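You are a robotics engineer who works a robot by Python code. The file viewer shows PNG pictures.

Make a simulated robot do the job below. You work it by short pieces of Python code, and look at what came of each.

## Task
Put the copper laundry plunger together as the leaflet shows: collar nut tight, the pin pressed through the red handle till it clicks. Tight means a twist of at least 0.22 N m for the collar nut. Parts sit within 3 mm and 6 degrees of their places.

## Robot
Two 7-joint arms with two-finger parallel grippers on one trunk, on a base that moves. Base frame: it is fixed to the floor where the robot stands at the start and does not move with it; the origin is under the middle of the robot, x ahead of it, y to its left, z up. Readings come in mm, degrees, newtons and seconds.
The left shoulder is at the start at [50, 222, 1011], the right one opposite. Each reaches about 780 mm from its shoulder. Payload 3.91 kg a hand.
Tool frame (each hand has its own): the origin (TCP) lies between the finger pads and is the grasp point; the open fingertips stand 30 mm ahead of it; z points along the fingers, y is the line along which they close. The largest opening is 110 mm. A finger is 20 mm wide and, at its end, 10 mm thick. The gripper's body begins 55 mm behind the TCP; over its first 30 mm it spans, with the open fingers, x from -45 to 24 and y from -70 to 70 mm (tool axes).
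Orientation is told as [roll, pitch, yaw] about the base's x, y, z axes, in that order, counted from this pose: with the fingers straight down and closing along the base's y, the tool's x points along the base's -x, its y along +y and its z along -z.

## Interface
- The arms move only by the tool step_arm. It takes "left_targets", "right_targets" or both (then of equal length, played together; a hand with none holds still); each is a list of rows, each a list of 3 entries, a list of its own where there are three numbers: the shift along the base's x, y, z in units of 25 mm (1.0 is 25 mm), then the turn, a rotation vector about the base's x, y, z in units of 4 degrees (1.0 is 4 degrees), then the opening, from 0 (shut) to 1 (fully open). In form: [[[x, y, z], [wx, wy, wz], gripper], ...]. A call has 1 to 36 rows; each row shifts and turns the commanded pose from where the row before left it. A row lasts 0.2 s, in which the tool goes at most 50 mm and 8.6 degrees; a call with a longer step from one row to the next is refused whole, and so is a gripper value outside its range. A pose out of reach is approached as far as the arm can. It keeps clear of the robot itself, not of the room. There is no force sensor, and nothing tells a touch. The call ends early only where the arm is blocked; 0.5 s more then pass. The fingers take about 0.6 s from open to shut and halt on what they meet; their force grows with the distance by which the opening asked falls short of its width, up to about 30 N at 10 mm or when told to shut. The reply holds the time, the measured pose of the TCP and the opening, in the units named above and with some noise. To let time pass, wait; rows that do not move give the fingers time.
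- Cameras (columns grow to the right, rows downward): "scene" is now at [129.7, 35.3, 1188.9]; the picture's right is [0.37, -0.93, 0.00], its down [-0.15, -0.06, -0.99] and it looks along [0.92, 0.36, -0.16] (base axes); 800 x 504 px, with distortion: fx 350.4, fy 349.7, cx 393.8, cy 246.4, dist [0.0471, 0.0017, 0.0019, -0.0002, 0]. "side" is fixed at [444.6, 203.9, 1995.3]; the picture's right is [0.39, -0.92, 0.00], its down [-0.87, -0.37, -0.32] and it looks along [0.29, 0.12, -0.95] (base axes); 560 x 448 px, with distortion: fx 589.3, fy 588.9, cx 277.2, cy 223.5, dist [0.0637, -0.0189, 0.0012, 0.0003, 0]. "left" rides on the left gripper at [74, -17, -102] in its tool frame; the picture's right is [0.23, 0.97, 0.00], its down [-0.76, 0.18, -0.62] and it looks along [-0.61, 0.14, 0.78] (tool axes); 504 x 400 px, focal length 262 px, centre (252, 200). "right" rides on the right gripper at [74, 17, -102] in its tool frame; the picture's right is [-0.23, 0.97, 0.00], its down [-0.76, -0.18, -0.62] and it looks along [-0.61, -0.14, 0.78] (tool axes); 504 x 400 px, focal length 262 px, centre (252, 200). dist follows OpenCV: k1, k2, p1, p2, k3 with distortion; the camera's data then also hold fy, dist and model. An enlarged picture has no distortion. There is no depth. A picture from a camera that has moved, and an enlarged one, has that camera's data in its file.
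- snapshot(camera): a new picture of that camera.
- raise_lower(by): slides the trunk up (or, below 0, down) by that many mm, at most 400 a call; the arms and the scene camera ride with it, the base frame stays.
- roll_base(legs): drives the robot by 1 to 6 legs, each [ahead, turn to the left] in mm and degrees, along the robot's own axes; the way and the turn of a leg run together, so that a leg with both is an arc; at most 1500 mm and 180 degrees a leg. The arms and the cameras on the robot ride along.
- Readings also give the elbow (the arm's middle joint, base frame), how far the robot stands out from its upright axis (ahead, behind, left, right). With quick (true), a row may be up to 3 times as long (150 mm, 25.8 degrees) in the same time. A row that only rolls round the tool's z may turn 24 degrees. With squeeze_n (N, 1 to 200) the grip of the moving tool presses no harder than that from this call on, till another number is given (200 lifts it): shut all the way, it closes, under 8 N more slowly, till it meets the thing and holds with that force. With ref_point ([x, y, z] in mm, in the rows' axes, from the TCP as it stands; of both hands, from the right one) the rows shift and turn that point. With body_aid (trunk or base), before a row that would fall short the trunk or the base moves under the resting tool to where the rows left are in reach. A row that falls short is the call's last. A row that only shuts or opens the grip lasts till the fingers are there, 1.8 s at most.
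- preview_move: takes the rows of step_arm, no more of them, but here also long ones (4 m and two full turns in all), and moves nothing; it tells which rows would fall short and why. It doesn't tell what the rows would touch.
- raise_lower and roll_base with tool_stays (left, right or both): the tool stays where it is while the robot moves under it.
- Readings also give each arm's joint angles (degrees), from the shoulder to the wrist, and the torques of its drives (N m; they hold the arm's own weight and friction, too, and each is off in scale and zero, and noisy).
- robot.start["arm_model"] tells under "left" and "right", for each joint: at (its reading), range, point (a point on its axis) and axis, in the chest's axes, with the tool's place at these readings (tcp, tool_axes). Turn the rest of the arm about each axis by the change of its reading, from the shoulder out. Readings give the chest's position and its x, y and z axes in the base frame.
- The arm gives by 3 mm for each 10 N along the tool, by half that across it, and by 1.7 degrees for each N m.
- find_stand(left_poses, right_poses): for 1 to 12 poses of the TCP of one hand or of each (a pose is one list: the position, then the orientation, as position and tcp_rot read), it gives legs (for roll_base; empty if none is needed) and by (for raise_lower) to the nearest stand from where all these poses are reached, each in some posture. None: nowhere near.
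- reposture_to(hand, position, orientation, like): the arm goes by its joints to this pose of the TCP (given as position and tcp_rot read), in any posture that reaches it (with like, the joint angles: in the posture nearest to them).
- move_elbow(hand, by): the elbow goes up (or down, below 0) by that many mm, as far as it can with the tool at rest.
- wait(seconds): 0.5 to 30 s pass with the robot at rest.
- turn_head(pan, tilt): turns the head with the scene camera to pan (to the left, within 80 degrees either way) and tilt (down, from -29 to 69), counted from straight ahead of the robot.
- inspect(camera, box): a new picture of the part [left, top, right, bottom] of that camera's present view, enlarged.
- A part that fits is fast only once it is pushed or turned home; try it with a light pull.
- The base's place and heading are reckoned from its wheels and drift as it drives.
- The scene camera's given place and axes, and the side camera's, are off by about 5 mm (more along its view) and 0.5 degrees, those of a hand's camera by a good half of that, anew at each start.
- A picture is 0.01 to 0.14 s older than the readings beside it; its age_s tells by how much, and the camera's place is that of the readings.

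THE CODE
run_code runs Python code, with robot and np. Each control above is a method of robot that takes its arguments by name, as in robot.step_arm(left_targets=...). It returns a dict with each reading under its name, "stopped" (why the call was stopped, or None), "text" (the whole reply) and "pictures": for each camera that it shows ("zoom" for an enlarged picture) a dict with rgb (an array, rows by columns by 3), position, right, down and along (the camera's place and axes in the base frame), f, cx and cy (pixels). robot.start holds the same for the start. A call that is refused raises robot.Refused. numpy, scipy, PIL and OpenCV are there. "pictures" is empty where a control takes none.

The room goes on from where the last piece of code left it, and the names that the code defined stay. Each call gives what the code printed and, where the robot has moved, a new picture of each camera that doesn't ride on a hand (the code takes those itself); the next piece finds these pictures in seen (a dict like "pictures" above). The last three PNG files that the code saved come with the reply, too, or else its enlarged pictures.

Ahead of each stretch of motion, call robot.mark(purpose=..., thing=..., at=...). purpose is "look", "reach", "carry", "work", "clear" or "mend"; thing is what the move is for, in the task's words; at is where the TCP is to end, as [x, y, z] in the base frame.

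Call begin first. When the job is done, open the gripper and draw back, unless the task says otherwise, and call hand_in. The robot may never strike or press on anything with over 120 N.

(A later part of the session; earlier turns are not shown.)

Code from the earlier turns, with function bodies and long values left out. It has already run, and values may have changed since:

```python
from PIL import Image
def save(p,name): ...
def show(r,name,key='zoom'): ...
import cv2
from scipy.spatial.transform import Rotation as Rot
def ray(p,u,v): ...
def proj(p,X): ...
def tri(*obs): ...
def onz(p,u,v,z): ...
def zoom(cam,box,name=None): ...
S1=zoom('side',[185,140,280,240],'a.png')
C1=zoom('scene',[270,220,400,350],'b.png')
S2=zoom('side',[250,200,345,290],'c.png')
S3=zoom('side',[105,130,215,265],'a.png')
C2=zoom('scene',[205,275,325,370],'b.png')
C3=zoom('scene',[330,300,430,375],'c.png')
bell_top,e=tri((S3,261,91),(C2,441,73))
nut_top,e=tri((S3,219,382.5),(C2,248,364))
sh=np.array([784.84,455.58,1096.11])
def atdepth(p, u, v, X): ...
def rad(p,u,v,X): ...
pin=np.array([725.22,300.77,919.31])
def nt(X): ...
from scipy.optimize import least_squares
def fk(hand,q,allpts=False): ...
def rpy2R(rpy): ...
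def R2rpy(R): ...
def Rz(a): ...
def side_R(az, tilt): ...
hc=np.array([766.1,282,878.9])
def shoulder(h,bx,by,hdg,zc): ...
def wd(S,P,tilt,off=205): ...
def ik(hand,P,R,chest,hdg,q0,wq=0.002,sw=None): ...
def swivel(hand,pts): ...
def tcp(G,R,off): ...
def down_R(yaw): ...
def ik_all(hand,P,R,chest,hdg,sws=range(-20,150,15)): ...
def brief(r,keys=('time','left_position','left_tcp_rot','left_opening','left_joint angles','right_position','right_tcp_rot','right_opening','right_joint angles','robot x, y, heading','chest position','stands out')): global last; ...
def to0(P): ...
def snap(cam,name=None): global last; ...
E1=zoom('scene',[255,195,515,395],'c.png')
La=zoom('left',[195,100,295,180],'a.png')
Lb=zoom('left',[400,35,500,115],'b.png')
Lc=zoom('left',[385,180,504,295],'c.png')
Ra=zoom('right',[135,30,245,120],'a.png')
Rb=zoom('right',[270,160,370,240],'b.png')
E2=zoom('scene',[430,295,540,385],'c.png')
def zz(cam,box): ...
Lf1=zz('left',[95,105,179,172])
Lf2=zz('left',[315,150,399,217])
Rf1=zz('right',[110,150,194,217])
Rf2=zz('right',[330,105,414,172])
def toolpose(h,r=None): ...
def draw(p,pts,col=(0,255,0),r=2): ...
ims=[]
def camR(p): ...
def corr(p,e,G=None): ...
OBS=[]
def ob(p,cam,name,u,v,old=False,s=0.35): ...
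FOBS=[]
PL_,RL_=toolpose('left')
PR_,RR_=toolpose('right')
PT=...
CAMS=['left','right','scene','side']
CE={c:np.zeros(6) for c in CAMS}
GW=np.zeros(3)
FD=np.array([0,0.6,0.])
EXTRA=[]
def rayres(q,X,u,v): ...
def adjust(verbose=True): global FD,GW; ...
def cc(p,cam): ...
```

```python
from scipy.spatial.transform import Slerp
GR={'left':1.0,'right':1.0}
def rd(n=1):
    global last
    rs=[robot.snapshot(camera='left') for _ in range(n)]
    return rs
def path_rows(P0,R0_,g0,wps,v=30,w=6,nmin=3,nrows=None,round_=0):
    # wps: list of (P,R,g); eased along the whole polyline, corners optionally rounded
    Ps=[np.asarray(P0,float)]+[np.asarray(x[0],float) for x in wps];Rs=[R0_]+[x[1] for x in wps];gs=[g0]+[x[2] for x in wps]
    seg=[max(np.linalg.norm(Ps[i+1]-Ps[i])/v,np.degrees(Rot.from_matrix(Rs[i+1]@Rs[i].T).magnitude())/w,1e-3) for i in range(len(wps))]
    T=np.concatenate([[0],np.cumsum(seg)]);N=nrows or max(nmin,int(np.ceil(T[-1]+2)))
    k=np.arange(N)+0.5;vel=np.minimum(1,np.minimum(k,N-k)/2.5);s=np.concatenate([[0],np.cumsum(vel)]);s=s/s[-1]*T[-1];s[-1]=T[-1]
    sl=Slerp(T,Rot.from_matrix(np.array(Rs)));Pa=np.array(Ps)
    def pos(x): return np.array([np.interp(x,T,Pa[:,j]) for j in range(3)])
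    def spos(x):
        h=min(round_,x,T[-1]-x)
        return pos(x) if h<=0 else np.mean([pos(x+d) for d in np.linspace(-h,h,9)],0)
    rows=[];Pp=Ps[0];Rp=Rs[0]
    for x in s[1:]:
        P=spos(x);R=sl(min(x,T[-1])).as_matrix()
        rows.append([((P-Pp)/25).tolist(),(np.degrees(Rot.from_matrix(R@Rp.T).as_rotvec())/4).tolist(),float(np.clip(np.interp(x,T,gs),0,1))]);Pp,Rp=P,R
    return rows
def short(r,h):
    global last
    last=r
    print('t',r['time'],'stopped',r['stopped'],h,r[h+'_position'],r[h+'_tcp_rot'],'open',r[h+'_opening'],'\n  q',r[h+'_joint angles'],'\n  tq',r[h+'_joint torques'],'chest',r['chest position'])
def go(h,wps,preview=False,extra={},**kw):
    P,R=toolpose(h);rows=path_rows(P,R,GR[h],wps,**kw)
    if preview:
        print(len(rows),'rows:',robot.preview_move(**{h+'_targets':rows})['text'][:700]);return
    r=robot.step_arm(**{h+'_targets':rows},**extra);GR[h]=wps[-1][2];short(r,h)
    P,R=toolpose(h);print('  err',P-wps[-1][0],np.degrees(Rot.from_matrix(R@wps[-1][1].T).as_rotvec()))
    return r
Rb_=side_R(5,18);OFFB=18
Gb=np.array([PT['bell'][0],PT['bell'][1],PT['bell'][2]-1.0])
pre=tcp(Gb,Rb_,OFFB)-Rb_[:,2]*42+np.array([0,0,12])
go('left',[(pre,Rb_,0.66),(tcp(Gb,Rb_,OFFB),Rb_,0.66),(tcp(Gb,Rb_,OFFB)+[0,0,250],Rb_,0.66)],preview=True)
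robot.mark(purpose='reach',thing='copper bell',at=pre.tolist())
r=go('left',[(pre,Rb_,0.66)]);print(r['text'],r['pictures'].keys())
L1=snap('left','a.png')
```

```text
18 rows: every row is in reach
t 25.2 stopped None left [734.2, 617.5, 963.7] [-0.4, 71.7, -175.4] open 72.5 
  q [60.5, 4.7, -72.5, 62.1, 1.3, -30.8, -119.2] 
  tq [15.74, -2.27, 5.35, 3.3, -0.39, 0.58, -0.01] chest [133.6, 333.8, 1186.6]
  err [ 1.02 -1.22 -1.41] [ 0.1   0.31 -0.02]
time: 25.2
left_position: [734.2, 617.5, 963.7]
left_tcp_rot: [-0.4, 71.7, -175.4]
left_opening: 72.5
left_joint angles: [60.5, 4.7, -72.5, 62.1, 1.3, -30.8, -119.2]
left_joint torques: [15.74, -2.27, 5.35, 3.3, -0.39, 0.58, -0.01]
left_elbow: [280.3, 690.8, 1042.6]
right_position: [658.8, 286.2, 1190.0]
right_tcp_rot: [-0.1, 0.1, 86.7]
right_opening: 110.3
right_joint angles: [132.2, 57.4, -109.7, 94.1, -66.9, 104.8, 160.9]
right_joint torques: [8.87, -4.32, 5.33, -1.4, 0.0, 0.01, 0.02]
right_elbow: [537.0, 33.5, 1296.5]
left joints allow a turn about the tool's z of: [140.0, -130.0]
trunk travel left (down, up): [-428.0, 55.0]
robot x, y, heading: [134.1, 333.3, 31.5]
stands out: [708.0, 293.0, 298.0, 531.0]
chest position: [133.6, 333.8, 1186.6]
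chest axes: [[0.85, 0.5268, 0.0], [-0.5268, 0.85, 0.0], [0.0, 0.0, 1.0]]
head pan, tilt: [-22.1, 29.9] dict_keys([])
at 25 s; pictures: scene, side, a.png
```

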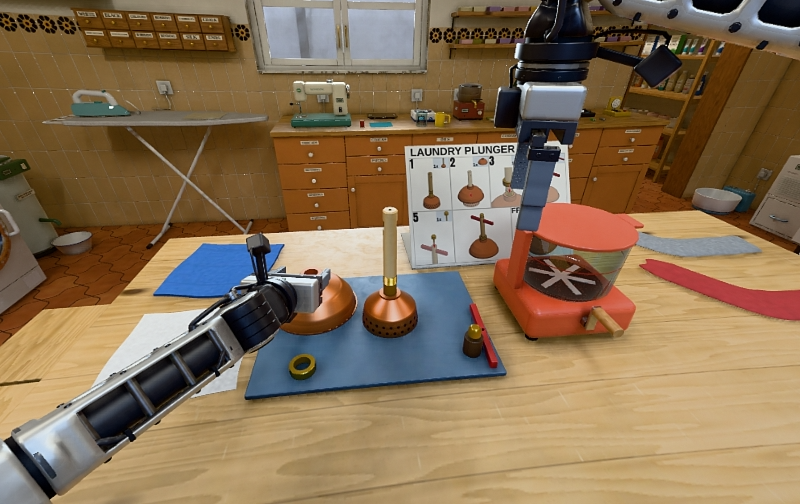

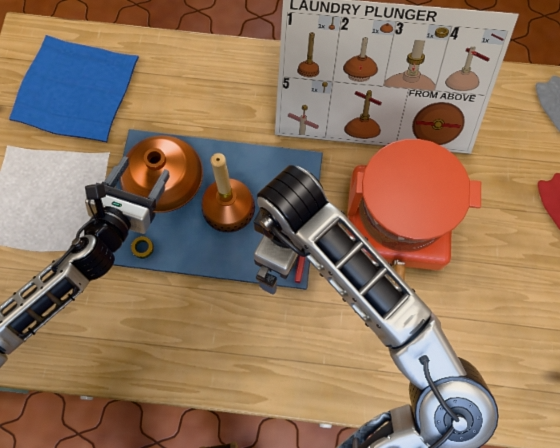

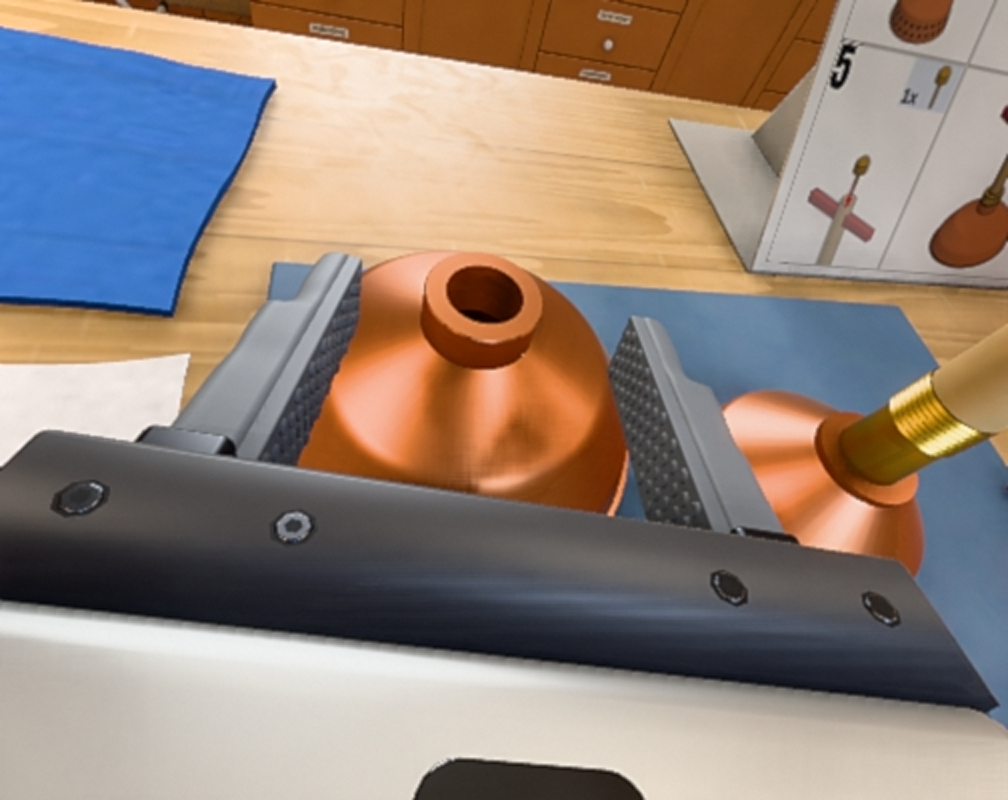

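```python
def circ(C,r,N=120,R=None):
    a=np.linspace(0,2*np.pi,N,endpoint=False);X=np.stack([np.cos(a),np.sin(a),0*a],1)*r
    return np.asarray(C,float)+(X if R is None else X@R.T)
def overlay(p,cam,curves,name=None,k=2,cols=[(0,255,0),(255,0,255),(0,255,255),(255,255,0),(255,0,0),(255,255,255)]):
    q=cc(p,cam);im=cv2.resize(np.asarray(p['rgb']).astype(np.uint8),None,fx=k,fy=k,interpolation=cv2.INTER_CUBIC)
    for i,c in enumerate(curves):
        uv=(proj(q,np.asarray(c,float))+0.5)*k-0.5
        for u,v in uv:
            if abs(u)<5000 and abs(v)<5000: cv2.circle(im,(int(round(u*16)),int(round(v*16))),10,cols[i%len(cols)],-1,cv2.LINE_AA,4)
    if name: Image.fromarray(im).save(name)
    return im
def zoom_at(cam,X,half_mm,name=None):
    r=robot.snapshot(camera=cam);p=cc(r['pictures'][cam],cam);u,v=proj(p,X);H,W=p['rgb'].shape[:2]
    d=(np.asarray(X)-p['position'])@p['along'];hw=max(half_mm*p['f']/d,W/12);hh=hw*H/W
    u=np.clip(u,hw,W-hw);v=np.clip(v,hh,H-hh)
    return zoom(cam,[round(u-hw),round(v-hh),round(u+hw),round(v+hh)],name)
Ld=zoom_at('left',PT['bell']-[0,0,5],30)
B=PT['bell'];overlay(Ld,'left',[circ(B,14),circ(B,20.8),circ(B-[0,0,16],20.8)],'a.png')
Le=zoom('left',[385,160,504,270]);S_=PT['shaft']
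overlay(Le,'left',[circ([S_[0],S_[1],917],20),circ([S_[0],S_[1],917],12.3),circ([S_[0],S_[1],942],13),circ([S_[0],S_[1],957],13)],'b.png')
```

```text
at 25 s; pictures: a.png, b.png
```

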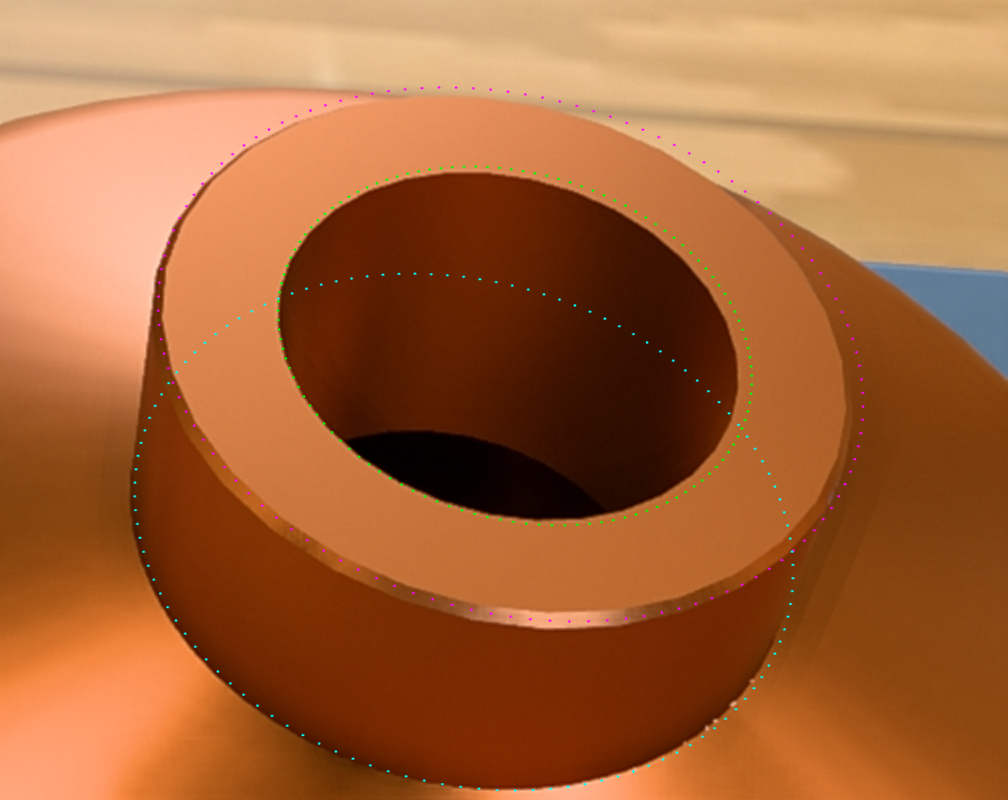

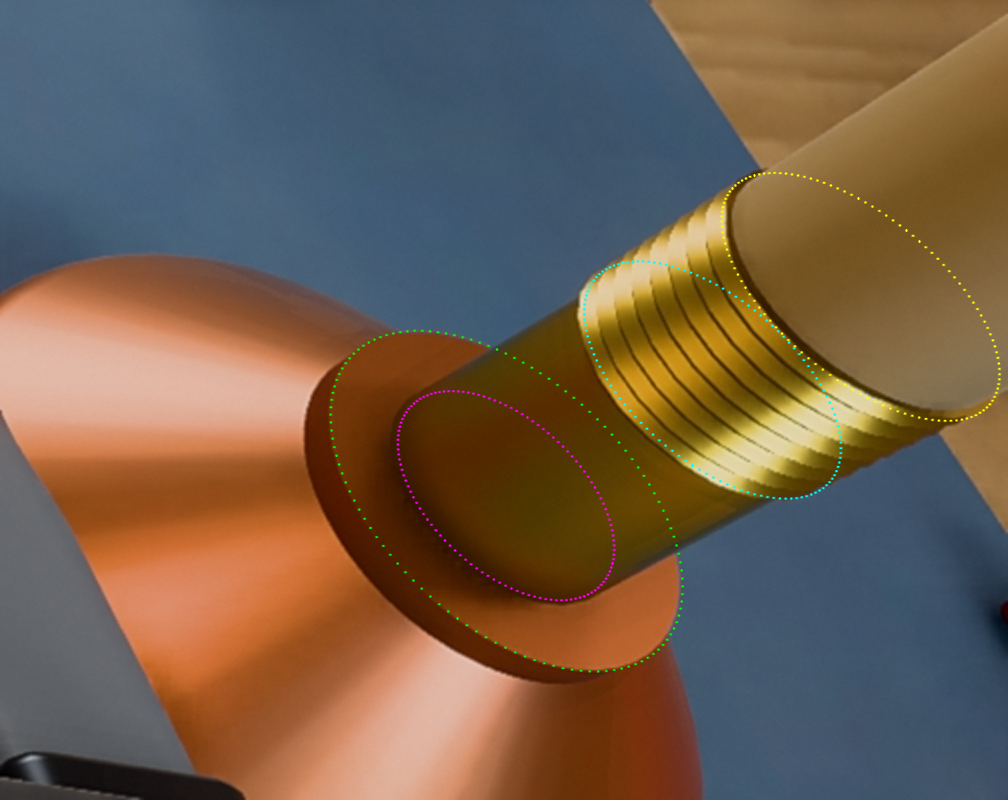

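```python
from scipy.ndimage import map_coordinates,gaussian_filter
def fitcirc(p,cam,C,r,w=0.9,arc=(0,360),R=None,fix_r=False,it=3,N=180):
    q=cc(p,cam);im=gaussian_filter(np.asarray(p['rgb']).astype(float),(1,1,0));C=np.array(C,float);R=np.eye(3) if R is None else R
    for k in range(it):
        a=np.radians(np.linspace(arc[0],arc[1],N));dirs=np.stack([np.cos(a),np.sin(a),0*a],1)@R.T
        ds=np.linspace(-w,w,41);X=C+dirs[:,None,:]*(r+ds)[None,:,None];uv=proj(q,X)
        val=np.stack([map_coordinates(im[...,c],[uv[...,1],uv[...,0]],order=1,mode='nearest') for c in range(3)],-1)
        g=np.linalg.norm(np.gradient(val,axis=1),axis=-1);j=g.argmax(1);st=g.max(1)
        E=((C+dirs*(r+ds[j])[:,None]-C)@R)[:,:2];wt=np.sqrt(np.minimum(st/np.median(st),1))
        s=least_squares(lambda x:wt*(np.linalg.norm(E-x[:2],axis=1)-(r if fix_r else x[2])),[0,0,r],loss='cauchy',f_scale=0.1)
        C=C+R@np.array([s.x[0],s.x[1],0]);r=r if fix_r else s.x[2];w=max(w*0.6,0.4)
    return C,r,proj(q,C),float(np.median(np.abs(s.fun)))
C,r_,uv,e=fitcirc(Ld,'left',B,13.7);print(C,r_,uv,e);ob(Ld,'left','bell',*uv,s=.25)
PT['seat']=np.array([S_[0],S_[1],917.])
C,r_,uv,e=fitcirc(Le,'left',PT['seat'],20,arc=(170,350));print(C,r_,uv,e);ob(Le,'left','seat',*uv,s=.4)
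ob(S1,'side','seat',251,246,s=.7);ob(C1,'scene','seat',367.5,334.5,True,s=.6)
EXTRA.append(lambda ce,g,pt:(pt['seat']-pt['shaft'])[:2]/0.25)
adjust()
Gb=np.array([PT['bell'][0],PT['bell'][1],PT['bell'][2]-1.0])
robot.mark(purpose='reach',thing='copper bell',at=tcp(Gb,Rb_,OFFB).tolist())
r=go('left',[(tcp(Gb,Rb_,OFFB),Rb_,0.5)],v=15)
def grip(h,g,n=1,**kw):
    r=robot.step_arm(**{h+'_targets':[[[0,0,0],[0,0,0],g]]*n},**kw);GR[h]=g;short(r,h);return r
Lx=zoom_at('left',PT['bell']-[0,0,5],45);B=PT['bell'];overlay(Lx,'left',[circ(B,13.6),circ(B,20.8),circ(B-[0,0,16],20.8)],'a.png')
```

```text
[789.81 624.08 935.57] 13.552860948642204 [255.21 169.44] 0.020427731493536605
[780.11 466.01 917.  ] 20.628162732446334 [248.67 242.43] 0.04125959679962676
left [ 3.88 -1.29  3.69  0.2   0.04  0.12]
right [-0.79  2.41 -0.69  0.01  0.13 -0.14]
scene [ 1.58  3.53 -0.31 -0.29 -0.13 -0.35]
side [ 0.67 -1.14 -0.93 -0.08 -0.   -0.26]
G [-7.64  7.38  0.41] FD [-0.24  0.84  0.06] cost 15.5
shaft [ 779.82  465.37 1087.43] [0.76 0.53 0.87]
pin [721.15 307.98 910.28] [0.72 0.7  1.  ]
hole [762.21 289.07 869.68] [0.82 0.75 1.12]
hnear [688.94 272.88 869.41] [0.88 0.85 1.15]
hfar [833.77 305.2  869.35] [1.01 0.8  1.16]
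bell [789.93 623.97 935.56] [1.09 0.3  1.11]
nut [631.12 584.45 867.88] [0.96 0.69 1.16]
seat [779.96 465.43 916.35] [0.76 0.56 0.93]
[('left', 'hfar', 0.6), ('side', 'seat', 0.8), ('scene', 'seat', 1.2)]
t 27.1 stopped None left [772.2, 624.2, 942.0] [0.6, 72.2, -174.5] open 55.7 
  q [62.6, -6.1, -71.8, 38.0, -1.6, -17.3, -117.5] 
  tq [15.88, -1.92, 3.55, 3.78, -0.3, 0.43, -0.04] chest [133.6, 333.8, 1186.6]
  err [-0.68  1.72  1.88] [-0.17 -0.22 -0.07]
at 27 s; pictures: scene, side, a.png
```

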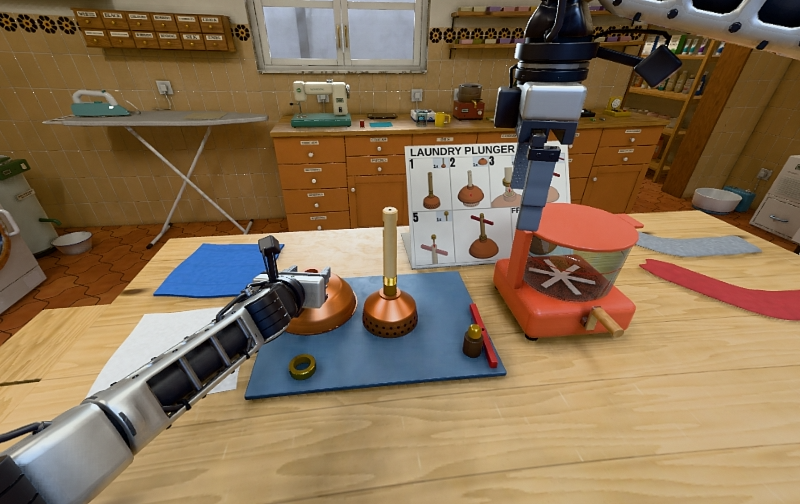

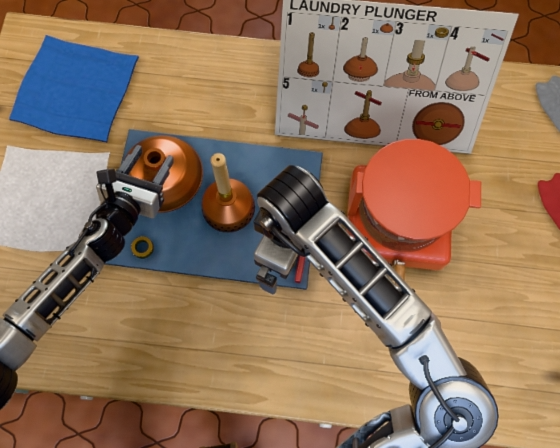

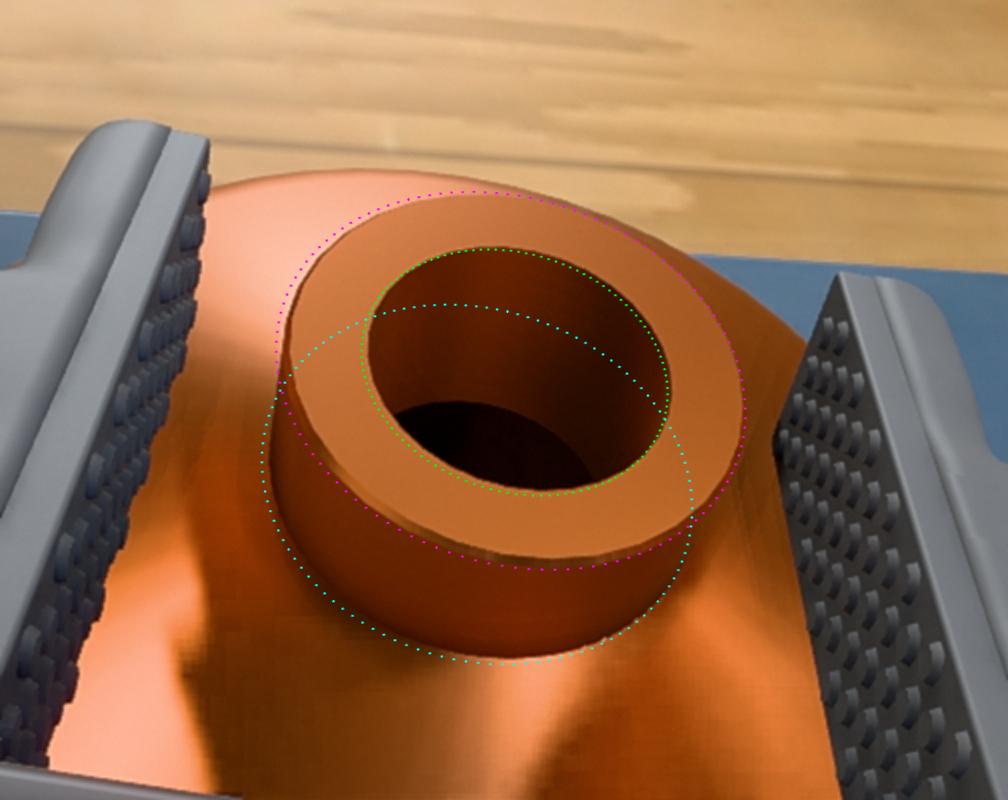

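```python
C,r_,uv,e=fitcirc(Lx,'left',B,13.55);print(C,r_,uv,e);ob(Lx,'left','bell',*uv,s=.25)
def step(h,rows,**kw):
    r=robot.step_arm(**{h+'_targets':[[(np.array(d,float)/25).tolist(),(np.array(w,float)/4).tolist(),float(g)] for d,w,g in rows]},**kw);GR[h]=rows[-1][2];short(r,h);return r
Z3=[0,0,0]
r=step('left',[([0.8,-1.7,-2.0],Z3,0.46),(Z3,Z3,0.0)])
Lx=zoom_at('left',PT['bell']-[0,0,5],45);B=PT['bell'];overlay(Lx,'left',[circ(B,13.6),circ(B,20.8),circ(B-[0,0,16],20.8)],'a.png')
C,r_,uv,e=fitcirc(Lx,'left',B,13.55,w=1.5);print(C,r_,uv,e)
P,R=toolpose('left');print('in tool',R.T@(C-P))
```

```text
[790.48 623.62 935.56] 13.518953093198917 [260.71 180.89] 0.03702290971102089
t 28.1 stopped None left [773.1, 621.1, 940.4] [0.3, 72.4, -174.7] open 40.9 
  q [62.4, -6.8, -71.2, 37.1, -3.0, -16.9, -117.0] 
  tq [13.65, -3.26, 3.01, 3.74, -0.18, 0.45, 0.0] chest [133.3, 333.9, 1186.6]
[791.61 623.68 935.56] 13.601665207642165 [261.02 176.41] 0.02513923379231984
in tool [ 1.03 -0.96 19.25]
at 28 s; pictures: scene, side, a.png
```

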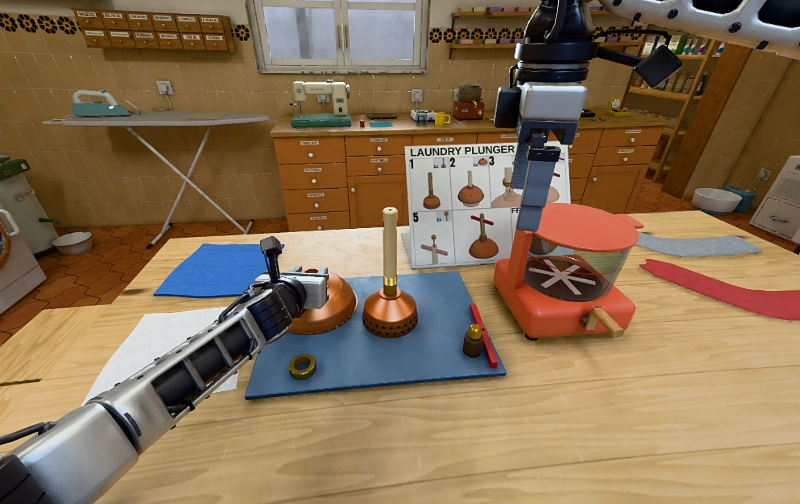

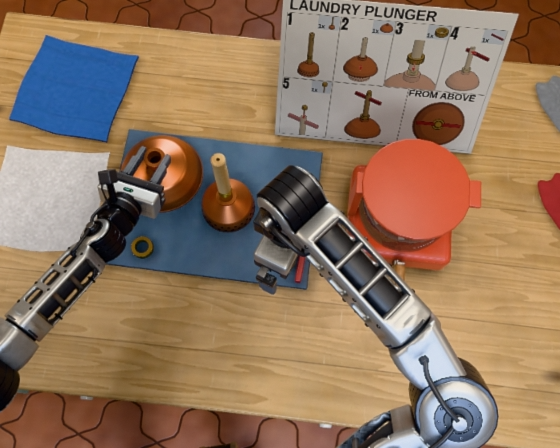

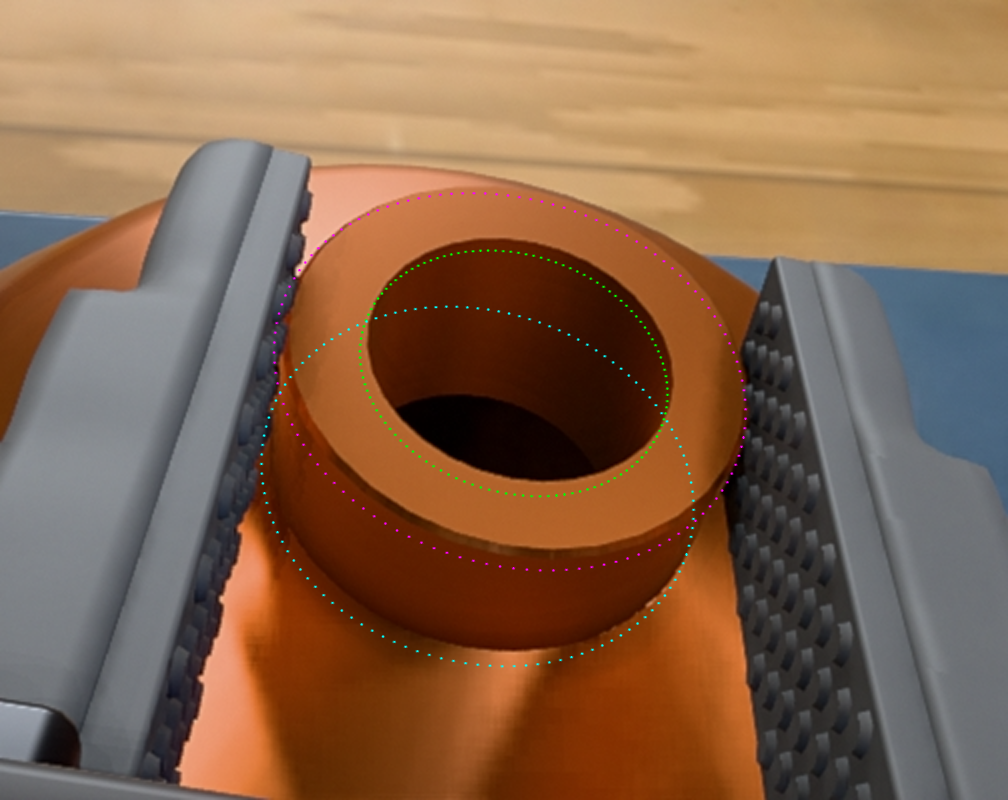

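```python
P,R=toolpose('left');bt=R.T@(C-P);bax=R.T@np.array([0,0,1.])
S_=PT['shaft']
Ro=Rz(-11.5)@R
over=np.array([S_[0],S_[1],1186.])-Ro@bt
wps=[(P+[0,0,45],R,0),(P+[0,-8,over[2]-P[2]+4],Rz(-2)@R,0),(over,Ro,0)]
go('left',wps,preview=True,round_=1.0)
robot.mark(purpose='carry',thing='copper bell',at=over.tolist())
r=go('left',wps,v=28,round_=1.0)
P,R=toolpose('left');Cb=P+R@bt
Lx=zoom_at('left',Cb-[0,0,5],45);overlay(Lx,'left',[circ(Cb,13.6),circ(Cb,20.8),circ(Cb-[0,0,16],20.8)],'a.png')
Ex=zoom_at('scene',Cb-[0,0,70],150);overlay(Ex,'scene',[circ(Cb,13.6),circ(Cb-[0,0,83],85),circ(S_,12.3),circ(PT['seat'],20.5)],'b.png',k=1)
Sx=zoom_at('side',Cb-[0,0,30],110);overlay(Sx,'side',[circ(Cb,13.6),circ(Cb-[0,0,83],85),circ(S_,12.3)],'c.png')
```

```text
16 rows: every row is in reach
t 32.0 stopped None left [759.7, 466.0, 1192.4] [0.1, 72.2, 173.9] open 40.9 
  q [89.4, -10.3, -74.8, 59.5, 36.2, -43.1, -133.2] 
  tq [15.91, -0.13, 6.64, 1.12, -0.82, 1.17, 0.01] chest [135.2, 332.8, 1186.6]
  err [-1.47 -0.53  1.56] [0.08 0.19 0.29]
at 32 s; pictures: scene, side, a.png, b.png, c.png
```

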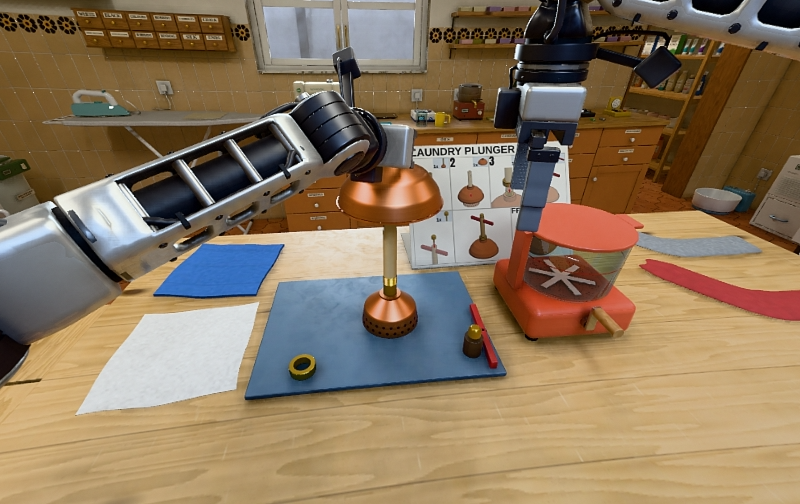

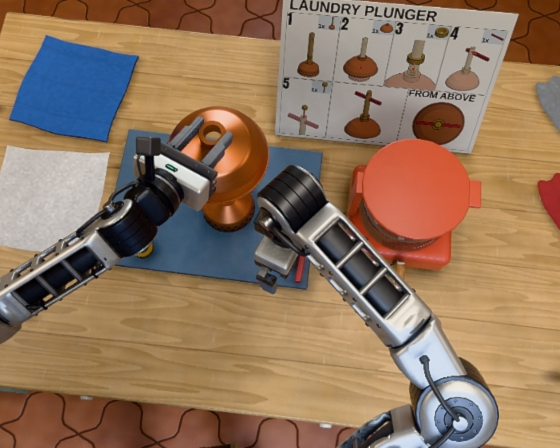

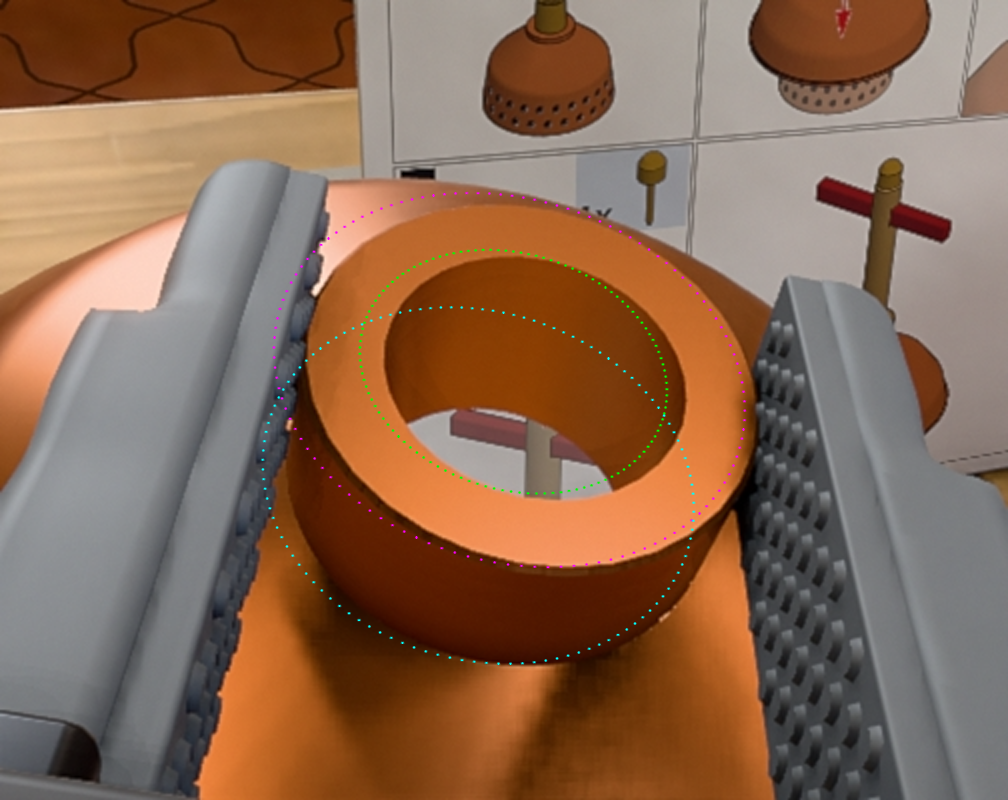

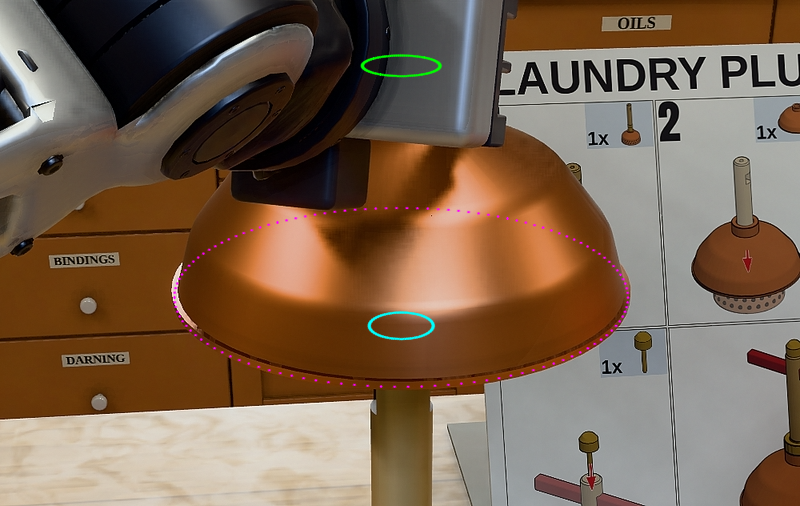

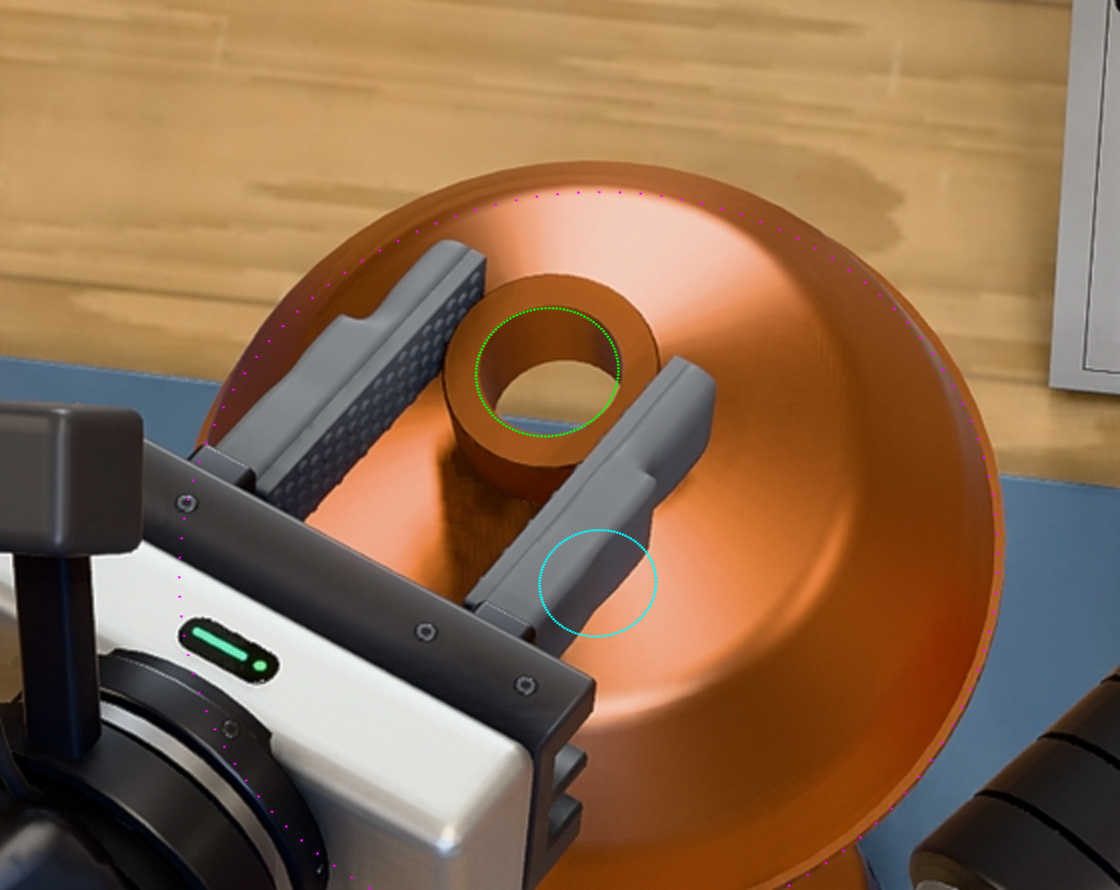

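```python
r=robot.snapshot(camera='left');print(r.keys());print(r['text'])
for i in range(5):
    r=robot.snapshot(camera='left');p=r['pictures']['left'];print(p['position'],p['along']*100,p['right']*100,r.get('left_position'),r.get('time'))
print('Lx',Lx['position'],Lx['along']*100)
P,R=toolpose('left');print('mount',R.T@(Lx['position']-P),(R.T@camR(Lx)).round(4)*100)
print('mount0',RL_.T@(Lf1['position']-PL_),(RL_.T@camR(Lf1)).round(4)*100)
print('mountR',RR_.T@(Rf1['position']-PR_),(RR_.T@camR(Rf1)).round(4)*100)
```

```text
dict_keys(['stopped', 'text', 'taken', 'pictures'])
taken
[ 686.9  491.1 1291.6] [ 54.04 -20.42 -81.63] [ -3.64 -97.49  21.99] None None
[ 686.9  491.1 1291.6] [ 54.04 -20.42 -81.63] [ -3.64 -97.49  21.99] None None
[ 686.9  491.1 1291.6] [ 54.04 -20.42 -81.63] [ -3.64 -97.49  21.99] None None
[ 686.9  491.1 1291.6] [ 54.04 -20.42 -81.63] [ -3.64 -97.49  21.99] None None
[ 686.9  491.1 1291.6] [ 54.04 -20.42 -81.63] [ -3.64 -97.49  21.99] None None
Lx [ 686.9  491.1 1291.6] [ 54.04 -20.42 -81.63]
mount [  71.51  -17.04 -101.82] [[ 22.99 -76.13 -60.63]
 [ 97.32  17.9   14.43]
 [ -0.13 -62.32  78.2 ]]
mount0 [  72.21  -18.13 -102.98] [[ 22.8  -76.15 -60.67]
 [ 97.37  17.87  14.15]
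 [  0.07 -62.3   78.22]]
mountR [  74.25   18.09 -101.5 ] [[-22.66 -76.16 -60.71]
 [ 97.4  -17.72 -14.12]
 [ -0.   -62.33  78.2 ]]
at 32 s; pictures: none, as the robot has not moved
```

```python
E2b=zoom('scene',[430,295,540,385])
for p in (E1,E2,Ex,E2b): print(p['position'],p['along']*100,p['right']*100,p['cx'],p['cy'])
g=lambda p:cv2.cvtColor(np.asarray(p['rgb']).astype(np.uint8),cv2.COLOR_RGB2GRAY).astype(np.float32)
print('scene shift px',cv2.phaseCorrelate(g(E2),g(E2b)),'mm/px',600/E2['f'])
Rab=zoom('right',[135,30,245,120]);print(Ra['position'],Rab['position'],Ra['along']*100,Rab['along']*100,cv2.phaseCorrelate(g(Ra),g(Rab)))
print(last['right_position'],PR_)
for o in OBS:
    if o[1]=='left': print(o[3],o[0]['position'])
for h in('left','right'):
    Pk,Rk=fk(h,last[h+'_joint angles']);Q=np.array(last['chest axes']).T
    print(h,'fk',np.array(last['chest position'])+Q@Pk,last[h+'_position'])
C,r_,uv,e=fitcirc(Lx,'left',Cb,13.55,w=2.2,it=5);print('left cam',C,r_,e)
C,r_,uv,e=fitcirc(Sx,'side',Cb,13.55,w=1.0,arc=(-40,200));print('side cam',C,r_,e,'pred',Cb)
Rx=snap('right','a.png')
```

```text
[ 260.5  369.7 1329. ] [ 85.41  14.62 -49.92] [ 16.87 -98.57   0.  ] 421.7 130.9
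[ 260.5  369.7 1329. ] [ 85.41  14.62 -49.92] [ 16.87 -98.57   0.  ] -111.6 -272.7
[ 260.8  369.8 1329.7] [ 85.4   14.6  -49.94] [ 16.86 -98.57   0.01] 418.1 481.4
[ 260.8  369.8 1329.7] [ 85.4   14.6  -49.94] [ 16.86 -98.57   0.01] -111.6 -272.7
scene shift px ((-0.162253882845107, 1.665374938255212), 0.8989295095205307) mm/px 0.302556603297867
[ 636.2  213.3 1291.6] [ 636.4  213.5 1291.5] [ 17.72  59.66 -78.28] [ 17.7   59.64 -78.3 ] ((0.2645341384677522, -0.16991308407313), 0.9736613035202026)
[658.9, 286.3, 1189.9] [ 658.7  286.2 1190. ]
bell [ 547.9  628.1 1180.5]
shaft [ 547.9  628.1 1180.5]
pin [ 547.9  628.1 1180.5]
hole [ 547.9  628.1 1180.5]
hfar [ 547.9  628.1 1180.5]
bell [ 656.7  628.7 1065.5]
seat [ 656.7  628.7 1065.5]
bell [ 695.   635.  1041.7]
left fk [ 761.26  465.87 1191.57] [759.7, 466.0, 1192.4]
right fk [ 659.11  285.15 1189.7 ] [658.9, 286.3, 1189.9]
left cam [ 777.83  463.05 1187.49] 13.493225878083571 0.059258338530732146
side cam [ 778.98  464.44 1187.49] 13.73185134213744 0.09752073125188342 pred [ 778.34  464.94 1187.49]
at 32 s; pictures: a.png
```

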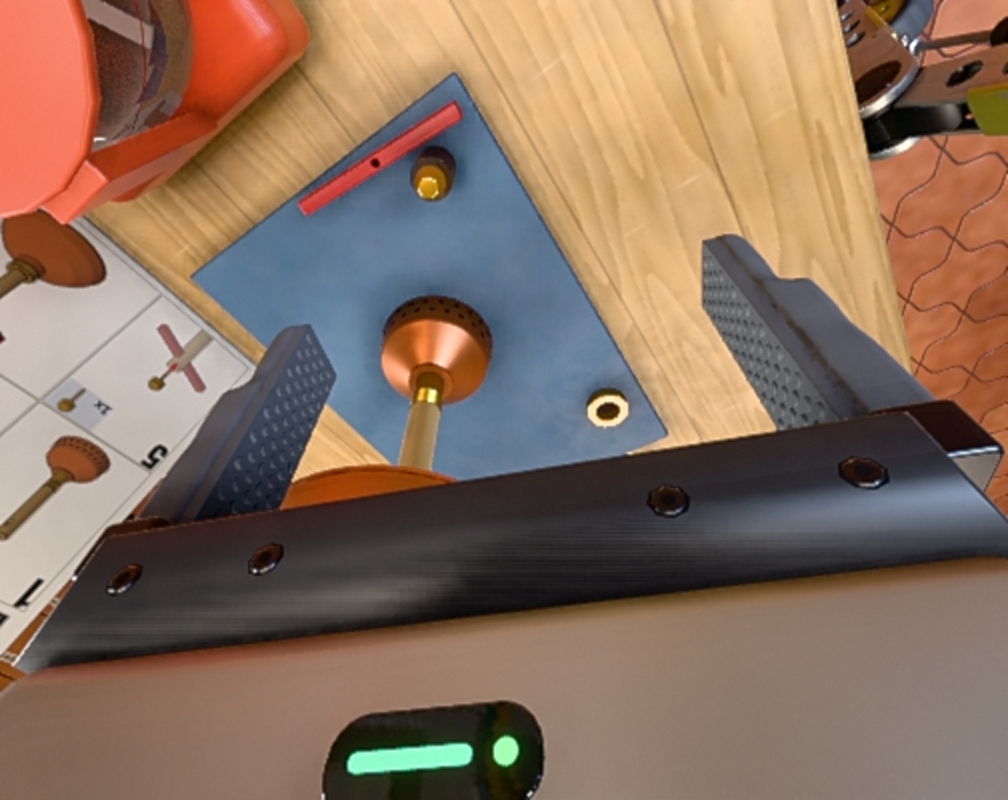

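```python
def mount(h):
    s=-1 if h=='left' else 1
    al=np.array([-0.6068,-s*0.1418,0.7821]);al/=np.linalg.norm(al)
    rt=np.array([al[1],-al[0],0.]);rt/=np.linalg.norm(rt)
    return np.array([73.9,s*17.25,-102.]),np.stack([rt,np.cross(al,rt),al],1)
def tool_from(p,h):
    m,M=mount(h);R=camR(p)@M.T;return np.array(p['position'])-R@m,R
def toolpose(h,r=None):
    return tool_from(robot.snapshot(camera=h)['pictures'][h],h)
print(mount('left'))
for h in('left','right'):
    P,R=toolpose(h);print(h,P,R2rpy(R),last[h+'_position'],last[h+'_tcp_rot'])
FOBS=[(p,h,*tool_from(p,h),sx,sy,u,v) for p,h,P,R,sx,sy,u,v in FOBS]
adjust()
P,R=toolpose('left')
C1_,r_,uv1,e=fitcirc(Lx,'left',Cb+[0,-1,0],13.55,w=2.2,it=5);print('left cam',C1_,r_,e)
C2_,r_,uv2,e=fitcirc(Sx,'side',Cb,13.55,w=1.5,arc=(-40,200));print('side cam',C2_,r_,e)
X,e=tri((cc(Lx,'left'),*uv1),(cc(Sx,'side'),*uv2));print(X,e,'in tool',R.T@(X-P))
```

```text
(array([  73.9 ,  -17.25, -102.  ]), array([[ 0.23, -0.76, -0.61],
       [ 0.97,  0.18,  0.14],
       [ 0.  , -0.62,  0.78]]))
left [ 759.1   465.54 1190.13] [  0.61  72.21 174.36] [759.7, 466.0, 1192.4] [0.1, 72.2, 173.9]
right [ 657.95  286.12 1189.4 ] [-0.09  0.1  86.77] [658.9, 286.3, 1189.9] [-0.1, 0.1, 86.7]
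left [2.37 0.41 4.33 0.25 0.11 0.12]
right [-0.01  1.66 -0.13  0.04  0.14 -0.16]
scene [ 1.51  5.3  -1.27 -0.28 -0.16 -0.35]
side [ 0.32 -0.67 -1.31 -0.1  -0.01 -0.27]
G [-7.89  7.12  0.42] FD [-0.26  0.69  0.17] cost 15.9
shaft [ 779.17  465.71 1085.94] [0.75 0.52 0.86]
pin [720.41 308.   908.54] [0.7  0.69 0.97]
hole [761.52 289.06 867.94] [0.78 0.74 1.07]
hnear [688.13 272.81 867.67] [0.86 0.84 1.1 ]
hfar [833.2  305.25 867.61] [0.96 0.79 1.11]
bell [789.23 624.61 933.83] [1.04 0.25 1.09]
nut [630.11 584.87 866.07] [0.95 0.67 1.14]
seat [779.29 465.76 914.46] [0.75 0.55 0.92]
[('side', 'seat', 0.8), ('scene', 'seat', 1.1)]
left cam [ 775.49  464.47 1187.49] 13.281909051796669 0.0574802793451088
side cam [ 777.82  464.35 1187.49] 13.732387314230925 0.09607248788776782
[ 777.91  464.39 1185.65] [0.77, 0.77] in tool [ 1.49 -0.91 19.29]
at 32 s; pictures: none, as the robot has not moved
```

```python
PT['b1']=X.copy();ob(Lx,'left','b1',*uv1,s=.2);ob(Sx,'side','b1',*uv2,s=.3)
EXTRA.append(lambda ce,g,pt,P=P,R=R:[(R.T@(pt['b1']-P))[1]/0.25])
adjust()
bt=R.T@(PT['b1']-P);print('bell in tool',bt)
S_=PT['shaft']
tg=np.array([S_[0],S_[1],S_[2]+27])-R@bt
robot.mark(purpose='carry',thing='copper bell',at=tg.tolist())
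r=go('left',[(np.array([tg[0],tg[1],P[2]-25]),R,0),(tg,R,0)],v=20)
P,R=toolpose('left');Cb=P+R@bt;print(Cb)
Lx=zoom_at('left',Cb-[0,0,5],30);overlay(Lx,'left',[circ(Cb,13.6),circ(S_,10.5),circ(S_,3)],'a.png')
Sx=zoom_at('side',Cb-[0,0,5],40);overlay(Sx,'side',[circ(Cb,13.6),circ(S_,10.5),circ(S_,3)],'b.png')
```

```text
left [2.49 0.34 4.49 0.24 0.08 0.19]
right [ 0.01  1.75  0.04  0.09  0.13 -0.12]
scene [ 1.49  5.59 -0.71 -0.29 -0.13 -0.3 ]
side [ 2.26  2.52  0.1   0.07 -0.09 -0.22]
G [-8.47  6.91  0.4 ] FD [-0.27  0.64  0.19] cost 19.3
shaft [ 779.15  465.26 1085.45] [0.74 0.48 0.84]
pin [720.32 307.85 907.97] [0.7  0.68 0.95]
hole [761.46 288.91 867.3 ] [0.78 0.73 1.05]
hnear [688.06 272.74 867.03] [0.86 0.83 1.08]
hfar [833.17 305.04 866.97] [0.95 0.78 1.09]
bell [789.66 624.5  933.36] [1.02 0.24 1.07]
nut [630.23 584.72 865.78] [0.94 0.67 1.13]
seat [779.31 465.37 913.97] [0.75 0.52 0.91]
b1 [ 777.93  463.72 1184.81] [1.07 0.27 1.25]
[('side', 'seat', 0.9), ('scene', 'seat', 1.1)]
bell in tool [ 0.71 -0.24 19.64]
t 33.7 stopped None left [761.7, 467.3, 1117.3] [0.1, 72.2, 173.9] open 40.9 
  q [81.2, -9.4, -78.3, 60.6, 26.0, -38.7, -127.1] 
  tq [16.41, -0.78, 6.83, 2.07, -0.65, 0.91, -0.06] chest [135.2, 332.7, 1186.6]
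  err [ 0.45  2.11 -0.95] [0.17 0.03 0.04]
[ 779.6   467.4  1111.48]
at 34 s; pictures: scene, side, a.png, b.png
```

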